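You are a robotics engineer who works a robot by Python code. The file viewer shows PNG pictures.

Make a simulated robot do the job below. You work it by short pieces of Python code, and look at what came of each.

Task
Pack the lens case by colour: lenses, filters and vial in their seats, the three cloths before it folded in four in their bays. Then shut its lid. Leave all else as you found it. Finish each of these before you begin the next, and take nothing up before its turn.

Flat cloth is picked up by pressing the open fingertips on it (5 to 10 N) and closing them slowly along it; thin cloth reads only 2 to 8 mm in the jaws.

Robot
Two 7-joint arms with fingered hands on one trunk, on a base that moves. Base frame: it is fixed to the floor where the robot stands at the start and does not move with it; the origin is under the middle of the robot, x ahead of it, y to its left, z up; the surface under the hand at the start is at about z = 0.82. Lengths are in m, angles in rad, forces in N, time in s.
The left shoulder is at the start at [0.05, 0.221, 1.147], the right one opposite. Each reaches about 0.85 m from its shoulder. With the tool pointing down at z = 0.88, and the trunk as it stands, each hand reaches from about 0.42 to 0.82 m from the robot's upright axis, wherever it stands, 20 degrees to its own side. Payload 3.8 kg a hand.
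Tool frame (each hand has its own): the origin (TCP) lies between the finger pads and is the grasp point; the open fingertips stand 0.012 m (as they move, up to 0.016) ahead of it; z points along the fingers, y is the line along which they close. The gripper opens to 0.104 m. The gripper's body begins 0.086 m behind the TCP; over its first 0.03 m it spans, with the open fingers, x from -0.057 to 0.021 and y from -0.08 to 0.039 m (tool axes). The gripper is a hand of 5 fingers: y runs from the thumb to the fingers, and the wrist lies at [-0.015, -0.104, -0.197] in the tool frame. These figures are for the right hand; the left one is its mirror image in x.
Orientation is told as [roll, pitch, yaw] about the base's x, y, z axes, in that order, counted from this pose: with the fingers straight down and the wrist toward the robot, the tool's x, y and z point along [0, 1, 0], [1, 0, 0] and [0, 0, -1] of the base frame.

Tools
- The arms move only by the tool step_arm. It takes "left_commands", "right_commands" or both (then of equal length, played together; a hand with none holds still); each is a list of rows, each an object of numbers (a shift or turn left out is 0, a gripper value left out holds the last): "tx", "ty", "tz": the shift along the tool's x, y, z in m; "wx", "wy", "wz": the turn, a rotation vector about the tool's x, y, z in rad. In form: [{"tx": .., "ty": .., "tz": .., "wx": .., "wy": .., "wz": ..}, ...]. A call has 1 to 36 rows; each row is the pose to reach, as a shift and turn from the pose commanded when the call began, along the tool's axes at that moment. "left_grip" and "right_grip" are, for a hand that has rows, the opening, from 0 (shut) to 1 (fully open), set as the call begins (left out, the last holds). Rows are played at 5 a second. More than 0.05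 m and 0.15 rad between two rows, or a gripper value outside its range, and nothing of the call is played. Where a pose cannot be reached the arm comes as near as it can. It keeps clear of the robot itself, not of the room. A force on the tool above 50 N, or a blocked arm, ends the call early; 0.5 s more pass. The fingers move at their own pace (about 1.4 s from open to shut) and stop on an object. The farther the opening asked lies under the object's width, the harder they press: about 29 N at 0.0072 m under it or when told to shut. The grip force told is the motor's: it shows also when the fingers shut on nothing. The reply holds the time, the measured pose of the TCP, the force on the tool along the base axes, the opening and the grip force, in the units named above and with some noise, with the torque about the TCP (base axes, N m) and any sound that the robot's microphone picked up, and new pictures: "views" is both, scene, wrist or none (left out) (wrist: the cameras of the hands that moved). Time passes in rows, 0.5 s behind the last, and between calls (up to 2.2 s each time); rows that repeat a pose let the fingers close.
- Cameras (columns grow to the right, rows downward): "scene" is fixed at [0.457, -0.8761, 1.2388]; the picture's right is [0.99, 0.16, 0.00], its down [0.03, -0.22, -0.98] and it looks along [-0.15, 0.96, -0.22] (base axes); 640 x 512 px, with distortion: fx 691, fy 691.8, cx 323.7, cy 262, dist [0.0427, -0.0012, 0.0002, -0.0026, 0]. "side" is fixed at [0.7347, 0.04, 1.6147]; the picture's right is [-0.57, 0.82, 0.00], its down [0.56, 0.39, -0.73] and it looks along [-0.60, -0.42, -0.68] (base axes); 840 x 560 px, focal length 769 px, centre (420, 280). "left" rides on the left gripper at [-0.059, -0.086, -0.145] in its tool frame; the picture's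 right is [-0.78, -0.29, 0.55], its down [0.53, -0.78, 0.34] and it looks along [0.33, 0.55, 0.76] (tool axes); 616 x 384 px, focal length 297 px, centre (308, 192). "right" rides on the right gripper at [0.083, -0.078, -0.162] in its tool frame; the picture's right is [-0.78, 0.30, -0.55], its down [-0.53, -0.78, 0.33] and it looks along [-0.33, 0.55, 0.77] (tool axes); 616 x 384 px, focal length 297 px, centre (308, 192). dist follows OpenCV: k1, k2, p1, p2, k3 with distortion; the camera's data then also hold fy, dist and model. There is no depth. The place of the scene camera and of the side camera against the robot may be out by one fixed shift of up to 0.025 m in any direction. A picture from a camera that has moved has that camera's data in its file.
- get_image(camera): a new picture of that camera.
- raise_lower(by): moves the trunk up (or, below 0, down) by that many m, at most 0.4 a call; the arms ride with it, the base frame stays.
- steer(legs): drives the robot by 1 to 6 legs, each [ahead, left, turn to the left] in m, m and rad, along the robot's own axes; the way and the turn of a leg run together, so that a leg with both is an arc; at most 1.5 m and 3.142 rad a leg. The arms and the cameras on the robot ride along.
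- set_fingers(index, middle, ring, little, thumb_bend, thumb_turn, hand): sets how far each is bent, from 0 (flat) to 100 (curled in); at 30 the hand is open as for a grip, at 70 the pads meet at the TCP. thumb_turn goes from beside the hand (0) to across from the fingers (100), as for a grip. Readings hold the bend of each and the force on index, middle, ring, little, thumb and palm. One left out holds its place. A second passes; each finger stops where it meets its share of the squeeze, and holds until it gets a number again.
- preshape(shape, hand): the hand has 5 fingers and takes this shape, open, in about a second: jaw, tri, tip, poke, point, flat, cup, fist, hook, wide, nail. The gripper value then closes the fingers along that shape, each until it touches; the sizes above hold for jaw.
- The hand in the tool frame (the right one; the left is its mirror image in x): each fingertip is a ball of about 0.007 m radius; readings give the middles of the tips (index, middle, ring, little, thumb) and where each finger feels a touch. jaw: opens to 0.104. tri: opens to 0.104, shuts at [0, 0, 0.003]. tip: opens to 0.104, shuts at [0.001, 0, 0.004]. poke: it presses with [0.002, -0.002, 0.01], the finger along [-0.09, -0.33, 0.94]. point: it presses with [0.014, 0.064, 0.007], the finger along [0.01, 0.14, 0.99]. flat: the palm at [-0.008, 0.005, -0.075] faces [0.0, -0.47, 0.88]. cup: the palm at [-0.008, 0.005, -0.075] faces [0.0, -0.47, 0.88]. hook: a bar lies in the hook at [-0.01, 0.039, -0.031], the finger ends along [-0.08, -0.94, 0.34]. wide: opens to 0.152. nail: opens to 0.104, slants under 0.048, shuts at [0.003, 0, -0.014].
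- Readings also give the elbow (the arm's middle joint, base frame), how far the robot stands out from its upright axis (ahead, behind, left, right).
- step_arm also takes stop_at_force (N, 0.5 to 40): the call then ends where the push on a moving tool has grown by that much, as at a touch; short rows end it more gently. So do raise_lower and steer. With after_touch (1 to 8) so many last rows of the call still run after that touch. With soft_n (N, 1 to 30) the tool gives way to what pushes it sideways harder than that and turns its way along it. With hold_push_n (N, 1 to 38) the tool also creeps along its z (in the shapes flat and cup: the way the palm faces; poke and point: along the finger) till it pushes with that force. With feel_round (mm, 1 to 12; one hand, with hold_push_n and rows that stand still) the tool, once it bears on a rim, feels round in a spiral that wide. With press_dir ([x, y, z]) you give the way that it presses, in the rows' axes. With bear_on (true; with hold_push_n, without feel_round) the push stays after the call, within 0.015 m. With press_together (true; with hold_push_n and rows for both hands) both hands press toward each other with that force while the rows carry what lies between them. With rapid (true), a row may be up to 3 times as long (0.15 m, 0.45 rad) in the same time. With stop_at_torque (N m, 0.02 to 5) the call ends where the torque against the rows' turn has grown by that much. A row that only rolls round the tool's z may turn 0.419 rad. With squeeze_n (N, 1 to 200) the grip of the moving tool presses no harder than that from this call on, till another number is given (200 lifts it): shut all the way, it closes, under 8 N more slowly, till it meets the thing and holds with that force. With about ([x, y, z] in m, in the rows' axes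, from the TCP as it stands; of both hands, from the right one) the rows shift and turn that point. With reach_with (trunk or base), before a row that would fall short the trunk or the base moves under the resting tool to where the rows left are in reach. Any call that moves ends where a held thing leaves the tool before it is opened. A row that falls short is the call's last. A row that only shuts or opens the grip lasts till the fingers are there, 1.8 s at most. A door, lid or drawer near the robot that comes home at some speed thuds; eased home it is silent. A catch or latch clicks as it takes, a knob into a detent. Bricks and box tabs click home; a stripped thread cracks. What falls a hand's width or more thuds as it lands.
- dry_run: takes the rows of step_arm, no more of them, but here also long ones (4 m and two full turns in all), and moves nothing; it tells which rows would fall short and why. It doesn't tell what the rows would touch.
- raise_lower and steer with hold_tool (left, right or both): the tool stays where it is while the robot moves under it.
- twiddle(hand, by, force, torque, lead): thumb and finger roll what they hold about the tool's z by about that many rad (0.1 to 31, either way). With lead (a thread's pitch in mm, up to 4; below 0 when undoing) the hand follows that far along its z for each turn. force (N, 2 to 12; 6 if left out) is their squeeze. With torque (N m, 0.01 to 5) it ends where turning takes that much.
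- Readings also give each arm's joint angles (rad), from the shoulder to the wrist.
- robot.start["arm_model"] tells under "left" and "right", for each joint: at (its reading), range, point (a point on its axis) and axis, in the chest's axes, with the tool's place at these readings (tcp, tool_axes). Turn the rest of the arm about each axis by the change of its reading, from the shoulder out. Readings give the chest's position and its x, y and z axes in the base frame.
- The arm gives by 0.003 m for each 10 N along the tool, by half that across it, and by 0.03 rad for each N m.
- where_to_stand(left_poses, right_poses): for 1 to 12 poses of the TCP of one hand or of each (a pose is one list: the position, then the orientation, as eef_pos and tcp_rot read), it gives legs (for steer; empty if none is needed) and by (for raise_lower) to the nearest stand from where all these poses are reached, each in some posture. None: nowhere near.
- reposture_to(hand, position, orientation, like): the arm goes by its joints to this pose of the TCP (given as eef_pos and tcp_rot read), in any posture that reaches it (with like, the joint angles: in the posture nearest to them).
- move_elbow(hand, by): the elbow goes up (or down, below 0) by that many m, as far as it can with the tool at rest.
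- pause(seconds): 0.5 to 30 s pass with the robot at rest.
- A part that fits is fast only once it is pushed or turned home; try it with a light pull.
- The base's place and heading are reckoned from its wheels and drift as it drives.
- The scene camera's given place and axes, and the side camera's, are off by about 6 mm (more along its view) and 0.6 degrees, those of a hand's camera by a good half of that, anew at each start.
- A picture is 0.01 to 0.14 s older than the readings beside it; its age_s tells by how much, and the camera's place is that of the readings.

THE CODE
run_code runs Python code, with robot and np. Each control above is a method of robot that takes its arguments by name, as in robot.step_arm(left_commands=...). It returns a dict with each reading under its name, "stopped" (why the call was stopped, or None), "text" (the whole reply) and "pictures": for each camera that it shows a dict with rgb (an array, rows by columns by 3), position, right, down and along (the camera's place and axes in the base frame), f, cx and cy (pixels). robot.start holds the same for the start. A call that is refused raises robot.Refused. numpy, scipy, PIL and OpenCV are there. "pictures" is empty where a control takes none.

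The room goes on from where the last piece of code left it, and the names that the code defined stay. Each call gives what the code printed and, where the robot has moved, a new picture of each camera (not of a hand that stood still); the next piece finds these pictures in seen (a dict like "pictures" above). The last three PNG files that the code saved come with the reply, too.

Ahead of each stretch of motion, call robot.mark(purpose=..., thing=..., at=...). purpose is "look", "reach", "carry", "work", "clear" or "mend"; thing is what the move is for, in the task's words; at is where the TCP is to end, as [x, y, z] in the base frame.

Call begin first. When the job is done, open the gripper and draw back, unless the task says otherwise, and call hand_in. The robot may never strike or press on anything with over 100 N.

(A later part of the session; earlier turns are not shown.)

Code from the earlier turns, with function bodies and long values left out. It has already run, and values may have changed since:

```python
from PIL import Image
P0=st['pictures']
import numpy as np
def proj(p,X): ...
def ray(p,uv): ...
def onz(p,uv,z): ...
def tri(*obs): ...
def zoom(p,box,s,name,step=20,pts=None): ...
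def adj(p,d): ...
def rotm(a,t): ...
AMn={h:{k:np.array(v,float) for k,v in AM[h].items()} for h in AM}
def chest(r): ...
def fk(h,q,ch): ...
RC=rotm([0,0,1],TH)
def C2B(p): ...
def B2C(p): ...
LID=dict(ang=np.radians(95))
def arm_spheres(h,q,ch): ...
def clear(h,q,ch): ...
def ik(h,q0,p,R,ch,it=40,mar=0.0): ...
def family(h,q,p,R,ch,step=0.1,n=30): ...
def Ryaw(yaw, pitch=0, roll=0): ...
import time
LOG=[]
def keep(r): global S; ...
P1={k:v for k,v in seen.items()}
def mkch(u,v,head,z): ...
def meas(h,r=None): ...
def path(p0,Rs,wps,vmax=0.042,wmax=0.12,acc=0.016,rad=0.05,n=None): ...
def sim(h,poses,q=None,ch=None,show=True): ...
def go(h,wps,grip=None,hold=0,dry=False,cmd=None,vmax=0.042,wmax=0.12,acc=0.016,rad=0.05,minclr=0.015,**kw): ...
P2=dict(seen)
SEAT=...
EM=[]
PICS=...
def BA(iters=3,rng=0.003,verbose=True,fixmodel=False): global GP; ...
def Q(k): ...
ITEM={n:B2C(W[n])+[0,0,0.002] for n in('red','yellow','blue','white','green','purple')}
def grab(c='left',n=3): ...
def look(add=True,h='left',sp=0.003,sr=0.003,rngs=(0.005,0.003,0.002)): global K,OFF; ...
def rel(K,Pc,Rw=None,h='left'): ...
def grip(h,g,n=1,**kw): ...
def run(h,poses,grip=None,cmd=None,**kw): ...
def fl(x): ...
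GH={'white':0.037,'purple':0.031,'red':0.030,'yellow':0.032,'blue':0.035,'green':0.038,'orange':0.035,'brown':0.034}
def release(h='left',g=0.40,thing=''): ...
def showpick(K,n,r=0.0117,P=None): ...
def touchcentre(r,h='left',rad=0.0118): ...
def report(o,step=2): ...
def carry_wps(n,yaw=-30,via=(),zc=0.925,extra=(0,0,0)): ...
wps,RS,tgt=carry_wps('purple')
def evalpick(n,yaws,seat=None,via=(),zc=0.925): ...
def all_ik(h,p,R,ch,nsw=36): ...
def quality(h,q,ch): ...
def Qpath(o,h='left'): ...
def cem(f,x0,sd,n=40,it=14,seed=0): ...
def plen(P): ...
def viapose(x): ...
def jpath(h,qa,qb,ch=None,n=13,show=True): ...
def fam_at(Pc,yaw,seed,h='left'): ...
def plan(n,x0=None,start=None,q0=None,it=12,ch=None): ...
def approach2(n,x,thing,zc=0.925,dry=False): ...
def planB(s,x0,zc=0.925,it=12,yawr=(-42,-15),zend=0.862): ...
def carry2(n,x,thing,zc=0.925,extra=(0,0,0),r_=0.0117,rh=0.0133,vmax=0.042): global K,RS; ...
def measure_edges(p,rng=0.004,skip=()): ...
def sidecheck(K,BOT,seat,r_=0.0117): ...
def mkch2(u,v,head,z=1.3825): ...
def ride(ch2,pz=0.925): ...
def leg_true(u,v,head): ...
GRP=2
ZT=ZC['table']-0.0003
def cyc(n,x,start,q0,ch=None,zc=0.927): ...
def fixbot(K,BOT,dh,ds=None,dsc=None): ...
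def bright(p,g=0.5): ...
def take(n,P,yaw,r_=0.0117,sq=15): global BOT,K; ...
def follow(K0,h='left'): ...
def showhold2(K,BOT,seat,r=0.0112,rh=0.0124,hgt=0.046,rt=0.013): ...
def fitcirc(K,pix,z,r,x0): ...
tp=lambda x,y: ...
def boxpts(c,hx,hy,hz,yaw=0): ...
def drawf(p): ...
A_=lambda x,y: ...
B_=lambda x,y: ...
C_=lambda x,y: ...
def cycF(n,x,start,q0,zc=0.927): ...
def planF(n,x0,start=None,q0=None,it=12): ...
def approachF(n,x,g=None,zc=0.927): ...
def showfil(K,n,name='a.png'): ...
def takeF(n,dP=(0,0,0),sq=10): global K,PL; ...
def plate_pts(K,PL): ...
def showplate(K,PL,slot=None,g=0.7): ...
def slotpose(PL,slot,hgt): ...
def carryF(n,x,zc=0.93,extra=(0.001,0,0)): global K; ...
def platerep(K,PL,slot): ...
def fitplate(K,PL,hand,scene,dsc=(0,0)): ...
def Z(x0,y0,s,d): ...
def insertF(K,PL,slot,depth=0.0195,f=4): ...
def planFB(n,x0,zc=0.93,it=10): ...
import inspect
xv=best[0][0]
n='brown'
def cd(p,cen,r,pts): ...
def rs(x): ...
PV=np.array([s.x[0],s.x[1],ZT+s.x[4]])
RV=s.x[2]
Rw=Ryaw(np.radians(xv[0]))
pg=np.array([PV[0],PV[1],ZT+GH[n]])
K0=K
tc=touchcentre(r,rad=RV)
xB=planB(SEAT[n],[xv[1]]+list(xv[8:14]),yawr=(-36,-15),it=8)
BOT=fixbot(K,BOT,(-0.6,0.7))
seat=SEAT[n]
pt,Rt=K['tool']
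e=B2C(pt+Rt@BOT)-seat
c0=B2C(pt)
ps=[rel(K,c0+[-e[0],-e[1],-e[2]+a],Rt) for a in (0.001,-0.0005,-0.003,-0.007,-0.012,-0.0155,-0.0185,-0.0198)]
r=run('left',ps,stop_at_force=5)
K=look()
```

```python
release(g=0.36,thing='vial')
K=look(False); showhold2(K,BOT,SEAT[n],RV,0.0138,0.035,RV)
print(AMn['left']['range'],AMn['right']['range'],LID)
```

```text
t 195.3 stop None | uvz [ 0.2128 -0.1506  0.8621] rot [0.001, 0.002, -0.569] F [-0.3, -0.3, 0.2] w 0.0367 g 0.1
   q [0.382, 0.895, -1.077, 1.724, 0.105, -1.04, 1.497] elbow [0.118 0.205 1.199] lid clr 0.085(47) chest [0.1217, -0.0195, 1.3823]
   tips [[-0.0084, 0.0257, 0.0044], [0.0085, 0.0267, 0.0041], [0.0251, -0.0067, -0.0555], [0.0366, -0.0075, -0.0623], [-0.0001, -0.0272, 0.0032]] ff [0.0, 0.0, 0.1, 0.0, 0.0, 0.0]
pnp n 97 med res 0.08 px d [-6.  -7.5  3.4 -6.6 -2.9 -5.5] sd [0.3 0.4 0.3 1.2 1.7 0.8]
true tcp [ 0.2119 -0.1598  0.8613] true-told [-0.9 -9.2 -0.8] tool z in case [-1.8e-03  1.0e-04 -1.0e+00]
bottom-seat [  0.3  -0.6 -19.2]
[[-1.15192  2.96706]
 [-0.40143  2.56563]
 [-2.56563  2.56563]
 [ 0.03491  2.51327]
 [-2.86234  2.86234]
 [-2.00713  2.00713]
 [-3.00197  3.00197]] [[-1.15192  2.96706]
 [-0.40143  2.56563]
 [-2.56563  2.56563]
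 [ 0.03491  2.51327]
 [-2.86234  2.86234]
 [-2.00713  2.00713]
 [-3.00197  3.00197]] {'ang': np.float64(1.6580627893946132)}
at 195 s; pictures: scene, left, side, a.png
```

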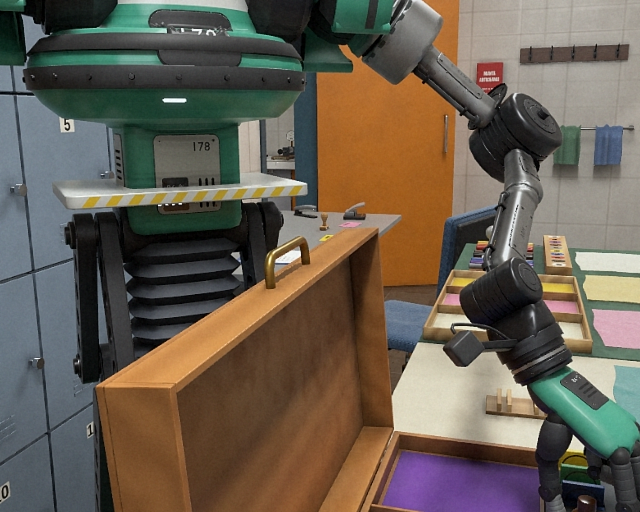

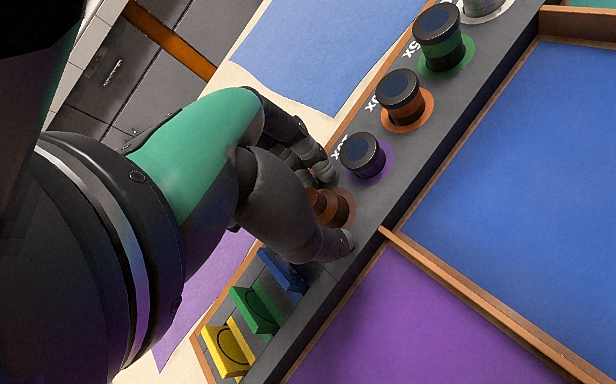

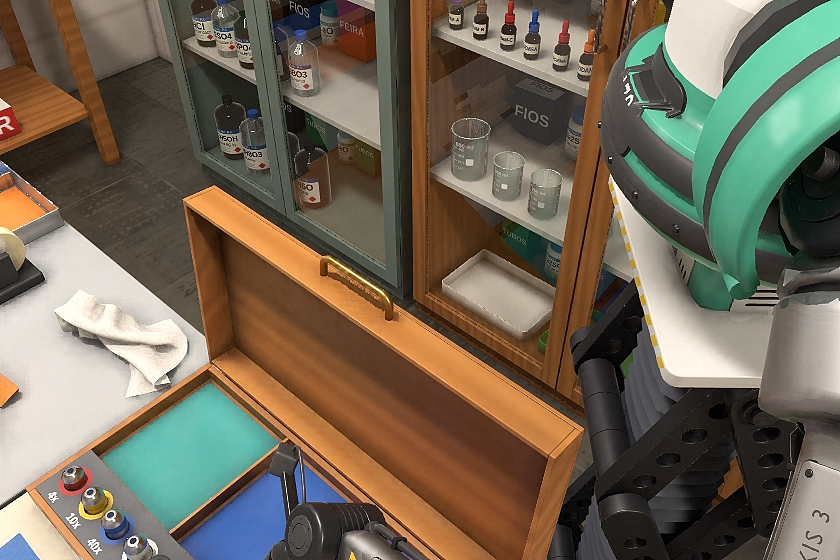

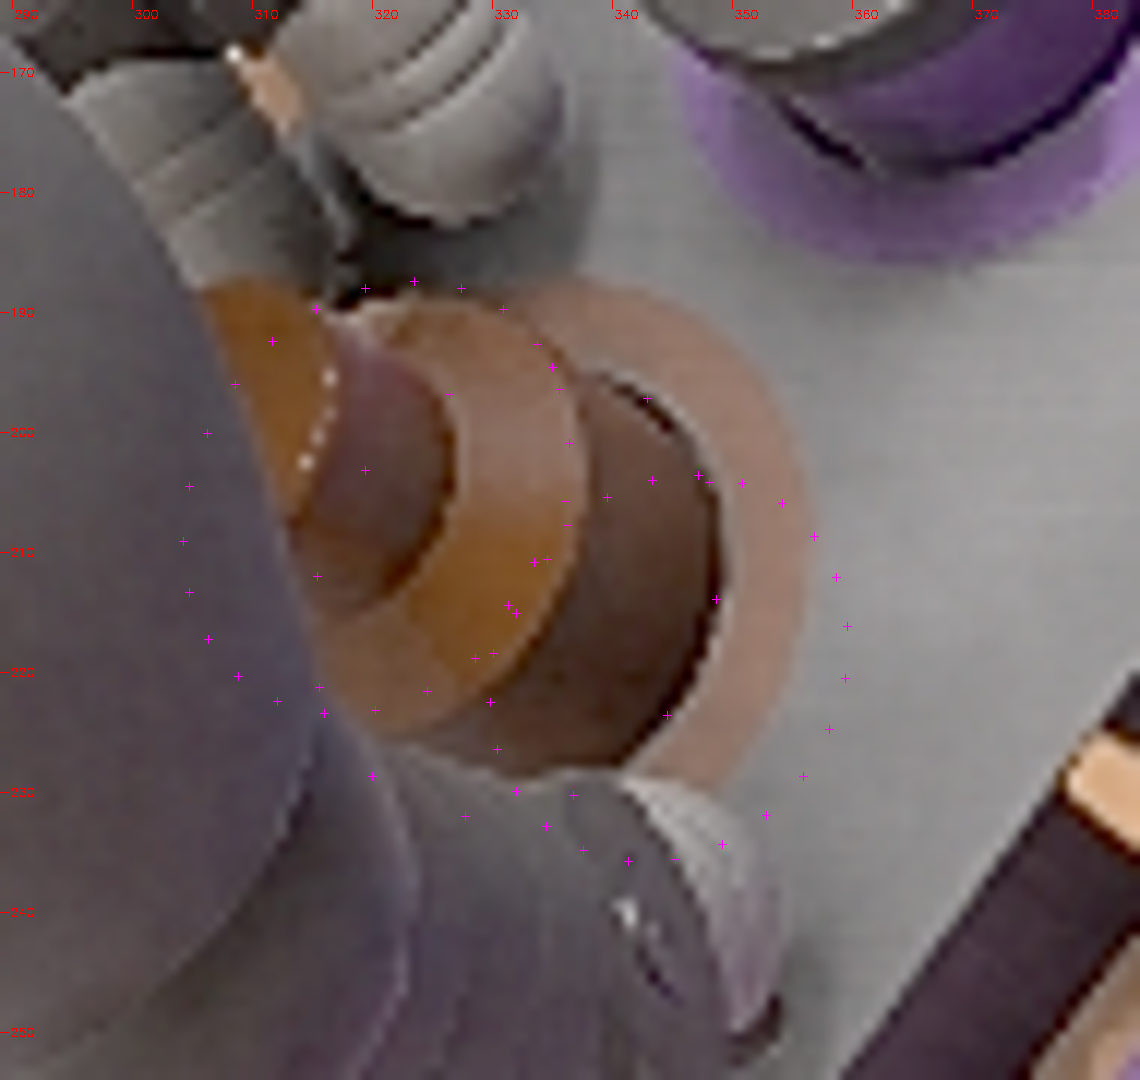

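```python
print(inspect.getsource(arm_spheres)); print(robot.start['stands out'],S['stands out'])
print([(i,k['cam'],k['g'],np.round(B2C(np.array(k['p']['position'])),2).tolist()) for i,k in enumerate(PICS)][:40])
p=grab('right'); Image.fromarray(np.asarray(bright(p,0.6)['rgb']).astype(np.uint8)).resize((1232,768),Image.BICUBIC).save('a.png'); print(np.round(B2C(np.array(p['position'])),3))
for h in('left','right'): print(h,np.round(AMn[h]['point'],3).tolist(),np.round(AMn[h]['tcp'],3))
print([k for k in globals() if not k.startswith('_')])
```

```text
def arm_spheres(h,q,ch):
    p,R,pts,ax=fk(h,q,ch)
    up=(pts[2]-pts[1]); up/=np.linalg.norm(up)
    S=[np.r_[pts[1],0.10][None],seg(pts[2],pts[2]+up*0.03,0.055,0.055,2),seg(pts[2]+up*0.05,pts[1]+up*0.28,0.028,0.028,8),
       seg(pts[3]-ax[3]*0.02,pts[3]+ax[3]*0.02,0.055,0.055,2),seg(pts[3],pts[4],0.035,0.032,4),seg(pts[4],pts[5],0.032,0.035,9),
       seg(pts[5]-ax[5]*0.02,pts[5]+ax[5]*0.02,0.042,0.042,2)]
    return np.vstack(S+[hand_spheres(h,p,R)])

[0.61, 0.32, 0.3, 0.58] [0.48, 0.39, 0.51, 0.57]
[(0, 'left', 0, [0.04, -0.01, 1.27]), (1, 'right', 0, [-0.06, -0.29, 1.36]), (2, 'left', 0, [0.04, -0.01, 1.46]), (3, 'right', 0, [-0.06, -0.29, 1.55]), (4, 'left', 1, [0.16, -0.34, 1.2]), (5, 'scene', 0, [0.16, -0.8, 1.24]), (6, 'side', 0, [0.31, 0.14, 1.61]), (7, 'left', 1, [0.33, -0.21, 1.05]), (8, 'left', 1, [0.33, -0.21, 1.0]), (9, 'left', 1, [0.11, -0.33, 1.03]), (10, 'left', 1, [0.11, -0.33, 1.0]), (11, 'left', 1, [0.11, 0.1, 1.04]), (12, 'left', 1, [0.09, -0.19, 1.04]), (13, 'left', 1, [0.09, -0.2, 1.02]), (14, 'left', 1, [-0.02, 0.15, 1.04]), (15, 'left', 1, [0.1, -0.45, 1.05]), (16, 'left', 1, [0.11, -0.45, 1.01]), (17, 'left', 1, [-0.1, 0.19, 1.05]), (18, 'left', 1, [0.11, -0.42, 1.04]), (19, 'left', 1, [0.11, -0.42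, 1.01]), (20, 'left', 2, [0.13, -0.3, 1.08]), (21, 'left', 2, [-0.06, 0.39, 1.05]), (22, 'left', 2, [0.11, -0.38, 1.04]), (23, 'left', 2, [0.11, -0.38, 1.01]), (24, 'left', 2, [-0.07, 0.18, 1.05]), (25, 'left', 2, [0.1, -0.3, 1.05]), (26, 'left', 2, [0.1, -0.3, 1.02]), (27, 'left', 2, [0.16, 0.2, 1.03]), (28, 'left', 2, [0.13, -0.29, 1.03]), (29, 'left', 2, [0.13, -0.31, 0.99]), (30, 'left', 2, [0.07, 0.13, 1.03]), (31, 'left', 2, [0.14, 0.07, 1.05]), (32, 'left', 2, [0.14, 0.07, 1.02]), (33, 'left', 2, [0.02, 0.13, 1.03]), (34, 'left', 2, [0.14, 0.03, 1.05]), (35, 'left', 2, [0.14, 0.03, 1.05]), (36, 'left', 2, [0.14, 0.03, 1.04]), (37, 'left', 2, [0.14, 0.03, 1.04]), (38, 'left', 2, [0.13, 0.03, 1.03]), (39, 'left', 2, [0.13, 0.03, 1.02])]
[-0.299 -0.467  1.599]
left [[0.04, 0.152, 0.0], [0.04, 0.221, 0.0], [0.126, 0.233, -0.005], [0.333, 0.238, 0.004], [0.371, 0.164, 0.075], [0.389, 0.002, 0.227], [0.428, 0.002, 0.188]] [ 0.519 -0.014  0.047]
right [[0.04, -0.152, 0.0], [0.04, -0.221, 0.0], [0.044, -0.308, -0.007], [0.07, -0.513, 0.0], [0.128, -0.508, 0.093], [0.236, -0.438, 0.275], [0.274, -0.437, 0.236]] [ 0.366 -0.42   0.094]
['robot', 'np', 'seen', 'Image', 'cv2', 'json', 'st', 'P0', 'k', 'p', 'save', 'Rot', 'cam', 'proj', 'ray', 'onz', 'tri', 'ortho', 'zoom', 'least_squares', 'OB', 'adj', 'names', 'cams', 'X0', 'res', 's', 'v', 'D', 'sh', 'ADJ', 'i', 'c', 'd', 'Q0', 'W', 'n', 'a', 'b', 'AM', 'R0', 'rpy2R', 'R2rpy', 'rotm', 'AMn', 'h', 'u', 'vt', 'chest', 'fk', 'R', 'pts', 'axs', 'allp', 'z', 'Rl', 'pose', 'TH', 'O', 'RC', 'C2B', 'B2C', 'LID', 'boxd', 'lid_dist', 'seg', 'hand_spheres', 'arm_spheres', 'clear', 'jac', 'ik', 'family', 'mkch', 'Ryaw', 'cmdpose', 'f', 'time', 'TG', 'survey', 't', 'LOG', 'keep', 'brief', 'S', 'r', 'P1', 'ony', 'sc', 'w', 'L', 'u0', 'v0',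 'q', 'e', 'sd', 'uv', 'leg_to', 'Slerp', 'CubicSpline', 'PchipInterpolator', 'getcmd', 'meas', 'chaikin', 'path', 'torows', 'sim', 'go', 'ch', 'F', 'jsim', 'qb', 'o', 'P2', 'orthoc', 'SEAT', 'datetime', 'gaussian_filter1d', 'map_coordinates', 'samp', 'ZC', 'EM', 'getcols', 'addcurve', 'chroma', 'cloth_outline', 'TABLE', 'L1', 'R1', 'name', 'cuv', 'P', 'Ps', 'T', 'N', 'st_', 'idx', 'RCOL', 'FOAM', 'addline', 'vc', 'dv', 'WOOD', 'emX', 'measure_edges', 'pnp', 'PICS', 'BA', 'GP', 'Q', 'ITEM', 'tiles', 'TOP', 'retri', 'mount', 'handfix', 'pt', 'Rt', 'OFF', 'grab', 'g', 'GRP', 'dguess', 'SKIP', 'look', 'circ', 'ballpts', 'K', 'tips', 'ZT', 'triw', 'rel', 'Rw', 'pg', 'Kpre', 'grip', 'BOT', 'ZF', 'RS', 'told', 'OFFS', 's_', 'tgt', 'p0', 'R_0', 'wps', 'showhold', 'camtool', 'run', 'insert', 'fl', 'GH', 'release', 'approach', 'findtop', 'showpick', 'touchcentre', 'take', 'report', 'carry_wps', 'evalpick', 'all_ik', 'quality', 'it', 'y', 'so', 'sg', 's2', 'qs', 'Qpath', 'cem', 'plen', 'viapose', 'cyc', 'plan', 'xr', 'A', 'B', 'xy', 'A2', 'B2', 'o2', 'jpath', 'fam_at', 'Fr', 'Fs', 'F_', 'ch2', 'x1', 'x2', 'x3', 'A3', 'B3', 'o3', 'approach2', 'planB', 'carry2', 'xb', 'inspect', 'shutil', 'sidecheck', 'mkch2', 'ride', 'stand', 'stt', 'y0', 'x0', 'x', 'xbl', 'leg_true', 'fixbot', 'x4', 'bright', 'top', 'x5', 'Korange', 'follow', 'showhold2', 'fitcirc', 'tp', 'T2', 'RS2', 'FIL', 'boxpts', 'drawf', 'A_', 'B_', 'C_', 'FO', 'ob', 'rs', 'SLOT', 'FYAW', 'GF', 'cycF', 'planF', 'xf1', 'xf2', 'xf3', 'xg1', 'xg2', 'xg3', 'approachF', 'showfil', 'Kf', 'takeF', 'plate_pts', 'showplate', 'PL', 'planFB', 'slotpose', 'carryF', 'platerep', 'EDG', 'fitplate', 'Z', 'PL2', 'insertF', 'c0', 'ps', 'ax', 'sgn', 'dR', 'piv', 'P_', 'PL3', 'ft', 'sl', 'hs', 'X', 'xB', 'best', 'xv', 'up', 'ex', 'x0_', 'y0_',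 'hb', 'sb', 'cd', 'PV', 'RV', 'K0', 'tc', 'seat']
at 195 s; pictures: a.png
```

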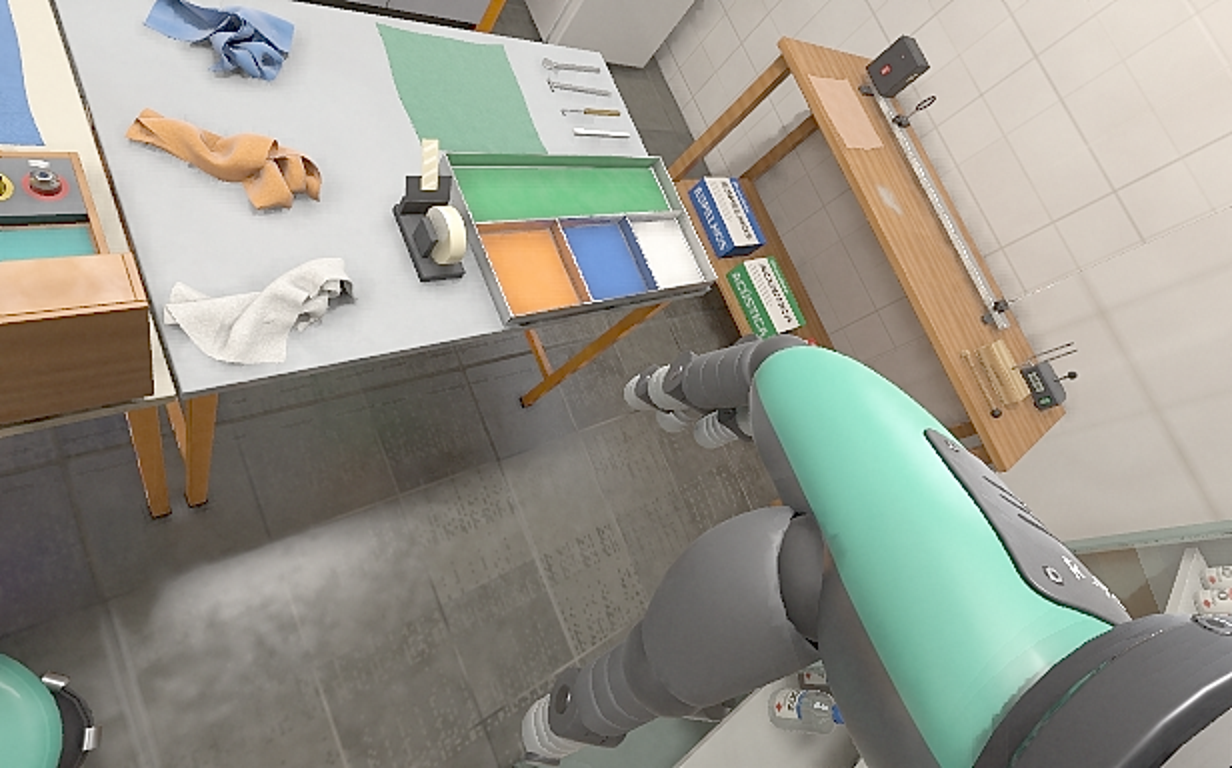

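```python
pr=p
for uv in [(75,258),(85,256.5),(93,252),(104,250)]: print('leg',np.round(B2C(onz(pr,uv,0.0)),3))
for uv in [(62,205),(78,203)]: print('legtop z.78',np.round(B2C(onz(pr,uv,0.78)),3))
bx,by,bh=S['robot x, y, heading']; Rb=rotm([0,0,1],bh)
for z in (0.1,0.2,0.3):
    print(z,[np.round(Rb.T@(onz(pr,uv,z)-[bx,by,z]),3)[:2].tolist() for uv in [(48,370),(33,342),(15,333),(0,327),(30,360)]])
ims=[np.asarray(bright(PICS[i]['p'],0.6)['rgb']).astype(np.uint8) for i in (0,1,2,3,17,21)]
Image.fromarray(np.vstack([np.hstack(ims[0:2]),np.hstack(ims[2:4]),np.hstack(ims[4:6])])).save('a.png')
```

```text
leg [-0.    -0.453  0.   ]
leg [-0.006 -0.486  0.   ]
leg [ 0.004 -0.517  0.   ]
leg [-0.001 -0.557  0.   ]
legtop z.78 [-0.022 -0.462  0.78 ]
legtop z.78 [-0.024 -0.49   0.78 ]
0.1 [[0.137, -0.274], [0.197, -0.181], [0.204, -0.118], [0.205, -0.07], [0.148, -0.208]]
0.2 [[0.149, -0.278], [0.204, -0.191], [0.211, -0.132], [0.212, -0.087], [0.158, -0.216]]
0.3 [[0.16, -0.282], [0.212, -0.201], [0.218, -0.146], [0.219, -0.104], [0.169, -0.224]]
at 195 s; pictures: a.png
```

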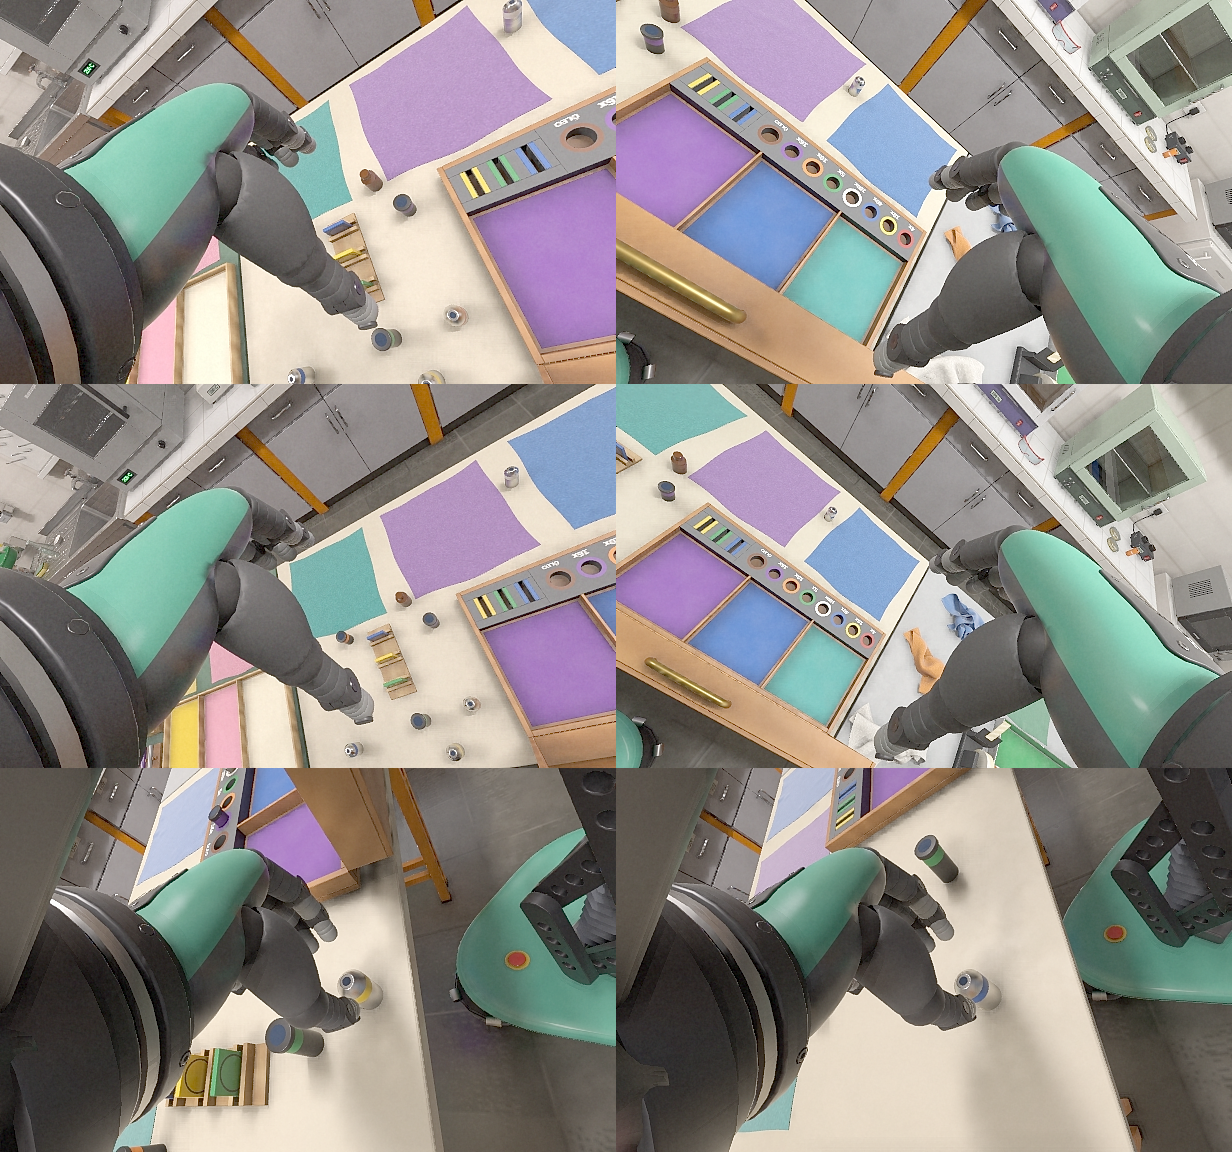

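```python
sc=adj(grab('scene',3),PICS[5]['d']); sd_=adj(grab('side',3),PICS[6]['d'])
chp,chR=chest(S); o=[GP[('odo',GRP,a)] for a in range(3)]; print('odo',o)
def true_of(X):
    Rz=rotm([0,0,1],o[2]); c=np.array([0.1,-0.1,0]); return c+(np.array(X)-c)@Rz.T+np.array([o[0],o[1],0])
def ring(r,z,cx=0): a=np.linspace(0,2*np.pi,48,endpoint=False); return true_of(chp+np.c_[cx+r*np.cos(a),r*np.sin(a),np.full(48,z)]@chR.T)
def rect(x0,x1,y,z): return true_of(chp+np.array([[x,yy,z] for x in np.linspace(x0,x1,9) for yy in(-y,y)]+[[x,yy,z] for x in(x0,x1) for yy in np.linspace(-y,y,9)])@chR.T)
# plate corner seen in both cameras
for a,b in [((67,199),(668,383))]:
    X=tri([(sc,a),(sd_,b)]) if False else None
for z in (1.12,1.14,1.16):
    print(z,'scene',[np.round((onz(sc,uv,z)-true_of(chp))@chR,3)[:2].tolist() for uv in[(55,183),(67,199),(306,183)]],'side',[np.round((onz(sd_,uv,z)-true_of(chp))@chR,3)[:2].tolist() for uv in[(612,185),(640,300),(668,380),(770,380)]])
X=np.vstack([ring(0.17,-0.10),rect(-0.11,0.13,0.14,-0.235)])
zoom(sc,(0,0,400,400),2.5,'a.png',50,proj(sc,X)); zoom(sd_,(540,0,840,560),2,'b.png',50,proj(sd_,X))
print('left leg',[np.round(B2C(onz(Q(PICS[21]),uv,0.0)),3) for uv in[(512,332),(524,365)]])
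```

```text
odo [np.float64(-0.00014912379723478763), np.float64(-0.000787730408071803), np.float64(-0.017090038127570508)]
1.12 scene [[-0.382, -0.111], [-0.137, -0.119], [-0.167, 0.256]] side [[0.081, -0.15], [0.088, 0.029], [0.085, 0.123], [0.0, 0.123]]
1.14 scene [[-0.165, -0.13], [0.038, -0.137], [0.013, 0.174]] side [[0.089, -0.123], [0.096, 0.049], [0.093, 0.14], [0.012, 0.14]]
1.16 scene [[0.052, -0.149], [0.213, -0.154], [0.193, 0.092]] side [[0.098, -0.095], [0.104, 0.069], [0.101, 0.156], [0.024, 0.156]]
left leg [array([-0.01 ,  0.395,  0.   ]), array([-0.012,  0.473,  0.   ])]
at 195 s; pictures: a.png, b.png
```

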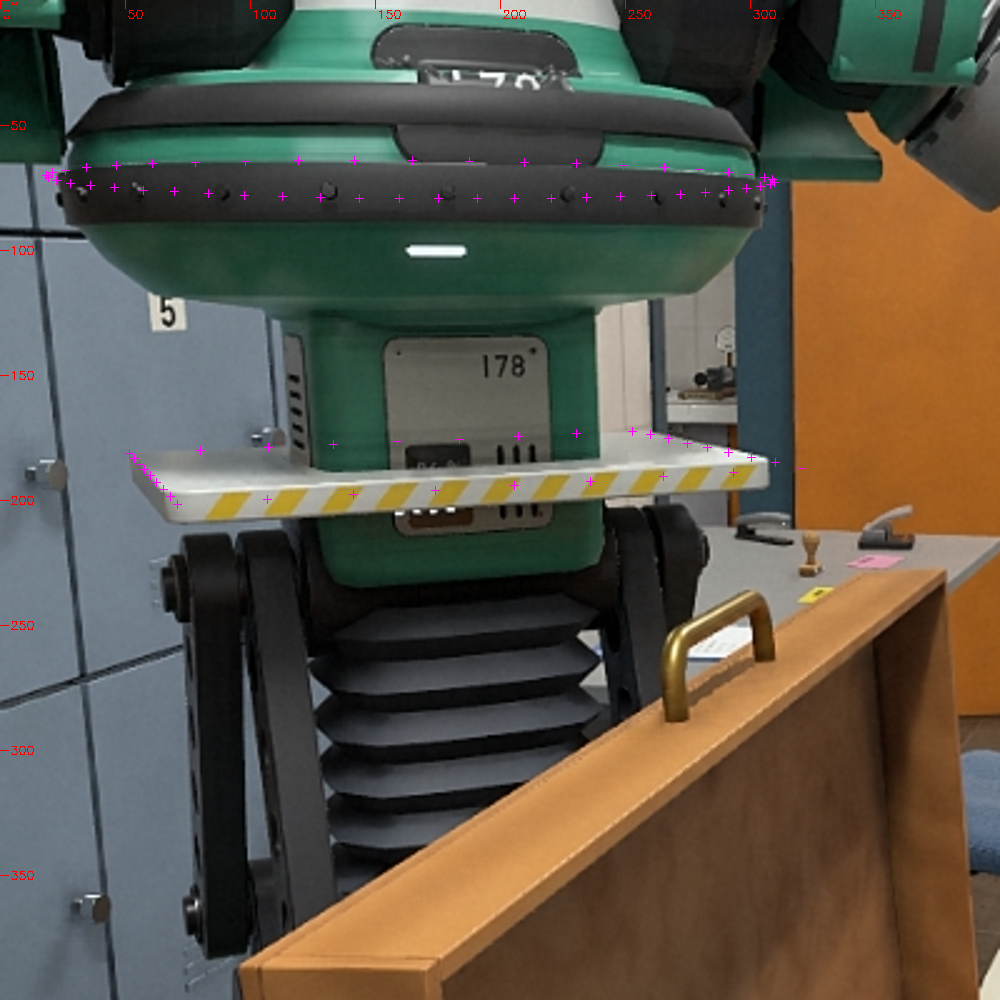

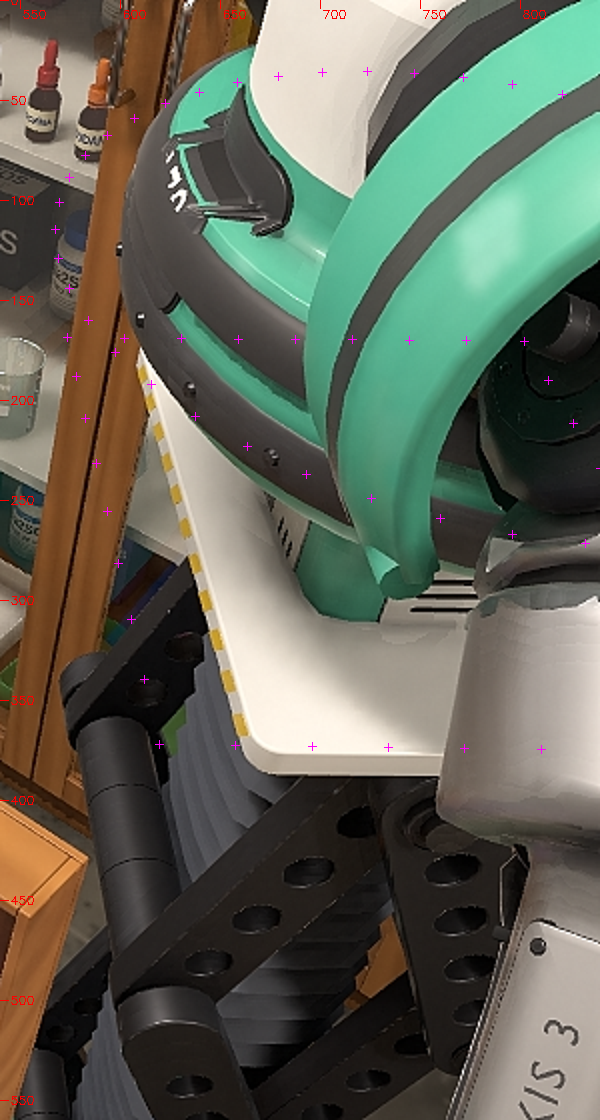

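```python
def onplane(p,uv,P,nn):
    c,d=ray(p,uv); return c+d*((P-c)@nn)/(d@nn)
bt=true_of([bx,by,0]); Rt_=rotm([0,0,1],bh+o[2])
for nm,pp,uvs,y in [('scene right side',sc,[(67,235),(76,365)],-0.145),('side left side',sd_,[(622,505),(750,415)],0.14)]:
    print(nm,[np.round(Rt_.T@(onplane(pp,uv,bt+Rt_[:,1]*y,Rt_[:,1])-bt),3).tolist() for uv in uvs])
print(type(P0),list(P0) if isinstance(P0,dict) else '', list(P1), list(P2) if isinstance(P2,dict) else type(P2))
a=np.asarray(robot.start['pictures']['scene']['rgb']); b=np.asarray(robot.start['pictures']['side']['rgb'])
Image.fromarray(a.astype(np.uint8)).save('a.png'); Image.fromarray(b.astype(np.uint8)).save('b.png')
print([(l['t'],l['robot x, y, heading'],l['chest position']) for l in LOG[:6]])
```

```text
scene right side [[0.1, -0.145, 1.113], [0.067, -0.145, 0.961]]
side left side [[0.063, 0.14, 0.948], [-0.019, 0.14, 1.092]]
<class 'dict'> ['scene', 'right', 'left', 'side'] ['scene', 'right', 'left', 'side'] ['scene', 'right', 'left', 'side']
[(2.9, [0.0012, -0.0004, -0.001], [-0.028, -0.0004, 1.3458]), (11.3, [0.0954, -0.1604, -0.96], [0.0792, -0.1397, 1.3454]), (12.2, [0.0954, -0.1604, -0.96], [0.0791, -0.14, 1.3454]), (14.8, [0.0954, -0.1604, -0.96], [0.0791, -0.1398, 1.3459]), (16.9, [0.0954, -0.1604, -0.96], [0.0791, -0.1398, 1.3449]), (18.2, [0.0954, -0.1604, -0.96], [0.0791, -0.1398, 1.3449])]
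at 195 s; pictures: a.png, b.png
```

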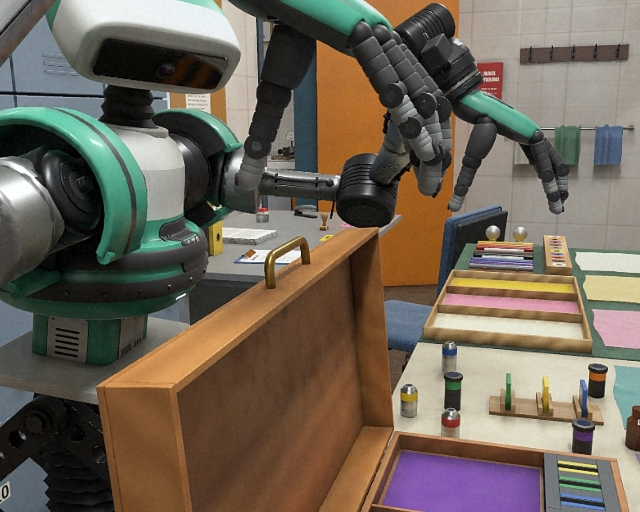

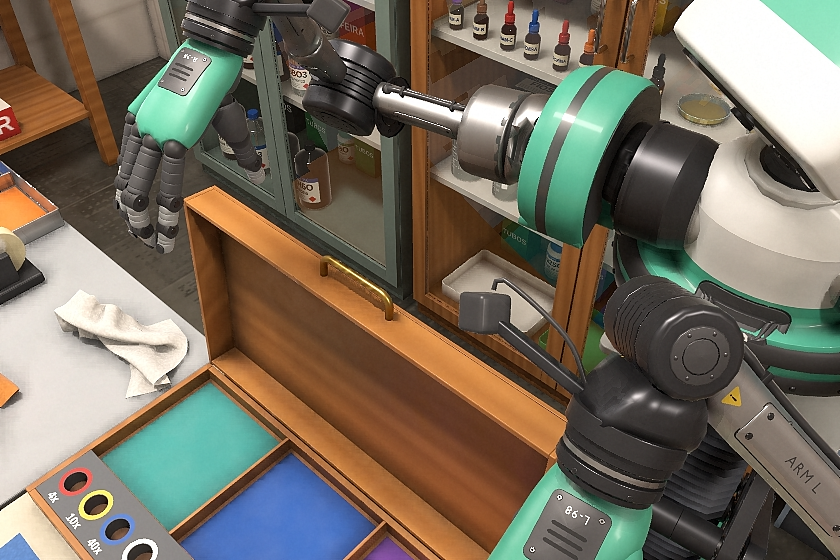

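```python
print([k for k in EM][:40] if isinstance(EM,dict) else type(EM))
def mk3(u,v,head,z): return mkch(u,v,np.radians(head),z) if z<1.3458 else mkch2(u,v,np.radians(head),z)
def opts(h,Pc,yaw,ch,pitch=0,roll=0,show=True):
    R=Ryaw(*np.radians([yaw,pitch,roll])); so=all_ik(h,C2B(Pc),R,ch); lo,hi=AMn[h]['range'].T
    out=[(clear(h,q,ch)[0],q) for q in so if abs(q[5])>0.35 and np.minimum(q-lo,hi-q)[[0,1,2,4,5,6]].min()>0.15]
    if not out: print(h,Pc,yaw,'none',len(so)); return
    out.sort(key=lambda a:-a[0]); q=out[0][1]; print(h,Pc,yaw,'n',len(out),'best clr %.3f'%out[0][0],'worst %.3f'%out[-1][0],np.round(q,2),'elbow',np.round(B2C(fk(h,q,ch)[2][3]),2)); return out
for z in (1.33,1.29,1.25):
    print('z',z); ch=mk3(-0.225,-0.046,0,z)
    opts('left',[0.414,0.055,0.83],-15,ch); opts('right',[0.414,-0.147,0.83],15,ch); opts('right',[0.48,-0.147,0.95],15,ch,pitch=5)
    opts('left',[0.375,-0.046,0.83],-90,ch); opts('left',[0.092,-0.05,0.845],-90,ch)
    ch=mk3(-0.255,-0.354,0,z); opts('left',[0.412,-0.253,0.83],-15,ch); opts('right',[0.412,-0.455,0.83],15,ch)
    ch=mk3(-0.27,-0.36,-35,z); opts('left',[0.375,-0.354,0.83],-90,ch); opts('left',[0.092,-0.21,0.845],-90,ch)
```

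```text
<class 'list'>
z 1.33
left [0.414, 0.055, 0.83] -15 n 21 best clr 0.170 worst 0.062 [ 1.18  0.14 -1.95  0.55  1.42 -0.37  0.43] elbow [0.05 0.19 1.2 ]
right [0.414, -0.147, 0.83] 15 n 21 best clr 0.044 worst -0.018 [ 1.17  0.14 -1.94  0.55 -1.73  0.38 -2.71] elbow [ 0.05 -0.28  1.2 ]
right [0.48, -0.147, 0.95] 15 n 19 best clr 0.114 worst 0.033 [ 1.46  0.1  -2.3   0.56  2.   -0.37  0.23] elbow [ 0.08 -0.27  1.27]
left [0.375, -0.046, 0.83] -90 none 0
left [0.092, -0.05, 0.845] -90 n 33 best clr 0.017 worst 0.017 [ 0.81  0.66 -1.53  1.75  1.24 -0.7  -0.6 ] elbow [-0.03  0.33  1.16]
left [0.412, -0.253, 0.83] -15 none 0
right [0.412, -0.455, 0.83] 15 none 0
left [0.375, -0.354, 0.83] -90 n 53 best clr 0.112 worst 0.027 [ 1.28  0.69 -2.35  0.66  0.08  0.78  1.29] elbow [ 0.15 -0.17  1.24]
left [0.092, -0.21, 0.845] -90 n 21 best clr -0.008 worst -0.033 [-0.96  0.85  0.32  2.02 -1.64  0.77  1.92] elbow [-0.12  0.08  1.2 ]
z 1.29
left [0.414, 0.055, 0.83] -15 n 26 best clr 0.194 worst 0.046 [ 1.43  0.24 -2.24  0.88  1.34 -0.35  0.82] elbow [0.08 0.22 1.22]
right [0.414, -0.147, 0.83] 15 n 26 best clr 0.078 worst -0.044 [ 1.43  0.24 -2.22  0.88  1.33 -0.36  0.81] elbow [ 0.08 -0.31  1.22]
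right [0.48, -0.147, 0.95] 15 n 28 best clr 0.110 worst -0.011 [ 1.66  0.18 -2.37  0.81  1.86 -0.36  0.47] elbow [ 0.09 -0.3   1.28]
left [0.375, -0.046, 0.83] -90 none 0
left [0.092, -0.05, 0.845] -90 n 40 best clr 0.017 worst 0.017 [ 1.46  0.59 -2.16  1.89  1.39 -0.35 -0.29] elbow [0.05 0.32 1.23]
left [0.412, -0.253, 0.83] -15 n 24 best clr 0.047 worst -0.033 [ 1.35  0.12 -2.21  0.58  1.76 -0.37  0.36] elbow [ 0.05 -0.12  1.2 ]
right [0.412, -0.455, 0.83] 15 n 24 best clr 0.084 worst -0.028 [ 1.35  0.12 -2.21  0.58 -1.39  0.37 -2.78] elbow [ 0.05 -0.59  1.2 ]
left [0.375, -0.354, 0.83] -90 n 57 best clr 0.071 worst -0.011 [ 1.49  0.83 -2.4   0.94 -0.04  0.7   1.38] elbow [ 0.16 -0.15  1.24]
left [0.092, -0.21, 0.845] -90 n 21 best clr -0.007 worst -0.033 [ 1.43  1.88 -2.31  2.15 -1.2   0.35  1.84] elbow [-0.02  0.08  1.28]
z 1.25
left [0.414, 0.055, 0.83] -15 n 29 best clr 0.165 worst 0.045 [ 1.63  0.28 -2.34  1.08  1.29 -0.37  0.99] elbow [0.09 0.24 1.22]
right [0.414, -0.147, 0.83] 15 n 29 best clr 0.060 worst -0.052 [ 1.62  0.3  -2.31  1.08  1.27 -0.38  0.97] elbow [ 0.09 -0.33  1.22]
right [0.48, -0.147, 0.95] 15 n 30 best clr 0.082 worst -0.028 [ 1.81  0.24 -2.36  0.97 -1.38  0.4  -2.56] elbow [ 0.09 -0.32  1.27]
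left [0.375, -0.046, 0.83] -90 none 0
left [0.092, -0.05, 0.845] -90 n 34 best clr 0.017 worst 0.017 [ 1.5   0.68 -2.06  2.01  1.35 -0.47 -0.24] elbow [0.04 0.34 1.2 ]
left [0.412, -0.253, 0.83] -15 n 27 best clr 0.063 worst -0.050 [ 1.55  0.22 -2.27  0.87  1.55 -0.39  0.66] elbow [ 0.06 -0.09  1.2 ]
right [0.412, -0.455, 0.83] 15 n 27 best clr 0.118 worst -0.050 [ 1.55  0.22 -2.27  0.87  1.56 -0.38  0.66] elbow [ 0.06 -0.62  1.2 ]
left [0.375, -0.354, 0.83] -90 n 60 best clr 0.032 worst -0.039 [ 1.67  0.09  2.41  1.13 -1.42 -1.21 -2.31] elbow [ 0.15 -0.33  1.23]
left [0.092, -0.21, 0.845] -90 n 20 best clr -0.007 worst -0.033 [ 1.17  1.97 -1.99  2.27 -1.13  0.38  1.82] elbow [-0.03  0.08  1.28]
at 195 s; pictures: none, as the robot has not moved
```

```python
def fam(h,Pc,yaw,ch,pitch=0,roll=0,q0=None,step=0.18):
    R=Ryaw(*np.radians([yaw,pitch,roll])); q,e=ik(h,q0 if q0 is not None else [1.0,0.7,-1.6,0.9,0.9,-0.5,1.0],C2B(Pc),R,ch,80)
    if e>1e-3: print('no ik',e); return
    for q in family(h,q,C2B(Pc),R,ch,step,22):
        c=clear(h,q,ch)
        if c[0]>0.005: print('  clr %.3f(%d)'%c,np.round(q,2),np.round(B2C(fk(h,q,ch)[2][3]),2))
for z,u in ((1.31,-0.215),(1.28,-0.25)):
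    print('z',z,u); ch=mk3(u,-0.046,0,z); fam('right',[0.414,-0.147,0.83],15,ch,step=0.25)
print(np.round([fk('right',S['right_joint angles'],chest(S))[3][6]@meas('right')[1]],3))
```

```text
z 1.31 -0.215
  clr 0.100(11) [ 1.44  0.15 -2.46  0.84  1.46 -0.24  0.9 ] [ 0.09 -0.29  1.24]
  clr 0.087(11) [ 1.38  0.21 -2.28  0.84  1.33 -0.31  0.85] [ 0.08 -0.31  1.23]
  clr 0.074(11) [ 1.32  0.25 -2.09  0.84  1.21 -0.38  0.79] [ 0.08 -0.32  1.21]
  clr 0.060(11) [ 1.24  0.29 -1.91  0.84  1.11 -0.45  0.72] [ 0.07 -0.32  1.2 ]
  clr 0.045(11) [ 1.16  0.31 -1.72  0.84  1.01 -0.51  0.65] [ 0.06 -0.33  1.18]
  clr 0.028(11) [ 1.08  0.31 -1.53  0.84  0.9  -0.57  0.57] [ 0.05 -0.33  1.17]
  clr 0.012(11) [ 1.    0.3  -1.34  0.84  0.8  -0.62  0.48] [ 0.04 -0.33  1.15]
z 1.28 -0.25
  clr 0.065(11) [ 1.49  0.1  -2.5   0.7   1.96 -0.28  0.45] [ 0.06 -0.28  1.22]
  clr 0.057(11) [ 1.45  0.14 -2.35  0.7   1.77 -0.32  0.5 ] [ 0.06 -0.29  1.21]
  clr 0.048(11) [ 1.4   0.17 -2.19  0.7   1.6  -0.38  0.52] [ 0.06 -0.29  1.2 ]
  clr 0.038(11) [ 1.35  0.21 -2.02  0.7   1.44 -0.43  0.51] [ 0.05 -0.3   1.19]
  clr 0.028(11) [ 1.29  0.23 -1.84  0.7   1.3  -0.49  0.48] [ 0.05 -0.31  1.18]
  clr 0.016(11) [ 1.22  0.24 -1.66  0.7   1.16 -0.55  0.44] [ 0.04 -0.31  1.16]
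[[-0.001  0.6    0.8  ]]
at 195 s; pictures: none, as the robot has not moved
```

```python
def npath(p0,Rs,wps,**kw): return path(p0,Rs,wps,**kw)
def path2(starts,wpsLR,**kw):
    n=max(len(path(*s,w,**kw)) for s,w in zip(starts,wpsLR)); return [path(*s,w,n=n,**kw) for s,w in zip(starts,wpsLR)]
def TP(u,v,z,yaw,pitch=0,roll=0): return C2B([u,v,z]),Ryaw(*np.radians([yaw,pitch,roll]))
def armarm(qL,qR,ch):
    A=arm_spheres('left',qL,ch)[11:]; B=arm_spheres('right',qR,ch)[11:]
    return (np.linalg.norm(A[:,None,:3]-B[None,:,:3],axis=-1)-A[:,None,3]-B[None,:,3]).min()
def pen(d): return sum(max(0,1-v)**2*20+max(0,1-v)*3 for v in d.values())
def foldwps(uc,v,yaw):
    return [TP(uc+0.012,v,0.90,yaw),TP(uc+0.06,v,0.965,yaw),TP(uc+0.03,v,0.925,yaw,3),TP(uc-0.07,v,0.836,yaw,8)]
qL0=ik('left',S['left_joint angles'],meas('left')[0]+[0,0,0.13],meas('left')[1],chest(S))[0]; qR0=np.array(S['right_joint angles'])
def seqA(x,uc,vL,vR,q0s,u=-0.215):
    ch=mk3(u,x[0],x[1],x[2]); st=[fk(h,q,ch)[:2] for h,q in zip(('left','right'),q0s)]
    out=[]
    for h,q0,s,v,yaw,via in zip(('left','right'),q0s,st,(vL,vR),(x[3],x[4]),(x[5:11],x[11:17])):
        A=path(*s,[TP(via[0],via[1],max(via[2],0.93),*via[3:]),TP(uc,v,0.90,yaw),TP(uc,v,0.83,yaw)],rad=0.08); B=path(*A[-1],foldwps(uc,v,yaw),rad=0.03)
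        out.append((A,B,sim(h,A+B,q=q0,ch=ch,show=False)))
    return ch,out
def costA(x,*a,show=False,**k):
    ch,out=seqA(x,*a,**k); c=0
    for h,(A,B,o) in zip(('left','right'),out):
        d=Qpath(o,h); d['q6']*=0.45/0.4; c+=pen(d)+plen(A)
        if show: print(h,{k:round(float(v),2) for k,v in d.items()},'rows',len(A),len(B),'pinch q',np.round(o[len(A)-1][3],2),np.round(o[len(A)-1][4],2),'clr %.3f'%o[len(A)-1][0],'end q',np.round(o[-1][3],2))
    aa=armarm(out[0][2][len(out[0][0])-1][3],out[1][2][len(out[1][0])-1][3],ch)
    if show: print('arm-arm %.3f'%aa,np.round(x,3).tolist())
    return c+pen({'a':aa/0.02})+(x[3]/30)**2*0.5+(x[4]/30)**2*0.5+(x[1]/20)**2*0.2
t0=time.time()
x0=[-0.08,0,1.31,-12,12, 0.33,0.12,0.96,5,0,0, 0.33,-0.25,1.05,5,0,0]
args=(0.414,0.055,-0.147,(qL0,qR0))
print(costA(np.array(x0),*args,show=True),time.time()-t0)
v,xA=cem(lambda x:costA(x,*args),x0,[0.03,5,0.015,5,5]+[0.04,0.04,0.03,15,10,10]*2,30,12); print(v,costA(xA,*args,show=True),time.time()-t0)
```

```text
left {'clr': 3.32, 'q6': 1.71, 'lim': 2.92, 'elb': 2.45, 'dq': 1.4, 'err': 1.49} rows 10 10 pinch q [ 0.89  0.34 -1.1   0.89  0.68 -0.68  0.42] [0.03 0.21 1.13] clr 0.154 end q [ 0.66  0.6  -1.08  1.42  0.3  -0.7   0.81]
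right {'clr': 2.82, 'q6': 0.88, 'lim': 0.0, 'elb': 4.94, 'dq': 1.26, 'err': -89.37} rows 19 10 pinch q [-1.15  2.57  0.54  1.75  0.57 -0.35  1.8 ] [ 0.05 -0.45  1.38] clr 0.127 end q [-1.15  2.57  0.49  1.89  0.21 -0.48  2.15]
arm-arm 0.176 [-0.08, 0.0, 1.31, -12.0, 12.0, 0.33, 0.12, 0.96, 5.0, 0.0, 0.0, 0.33, -0.25, 1.05, 5.0, 0.0, 0.0]
163630.9250131191 0.188032865524292
left {'clr': 3.83, 'q6': 1.76, 'lim': 2.63, 'elb': 2.56, 'dq': 1.69, 'err': 1.49} rows 12 10 pinch q [ 0.93  0.3  -1.07  0.92  0.77 -0.73  0.21] [0.03 0.24 1.11] clr 0.177 end q [ 0.7   0.56 -1.06  1.45  0.45 -0.7   0.56]
right {'clr': -1.22, 'q6': 1.99, 'lim': 2.04, 'elb': 2.84, 'dq': 1.58, 'err': 1.49} rows 18 10 pinch q [ 0.8   0.29 -0.84  1.    0.57 -0.81  0.24] [ 0.03 -0.33  1.09] clr -0.019 end q [ 0.52  0.5  -0.82  1.5   0.33 -0.79  0.5 ]
arm-arm 0.020 [-0.052, 1.432, 1.286, -20.454, 18.263, 0.301, 0.101, 0.977, -4.404, -10.788, -1.988, 0.289, -0.261, 1.042, 18.731, 8.265, -1.446]
107.01638648254576 107.01638648254576 33.071635484695435
at 195 s; pictures: none, as the robot has not moved
```

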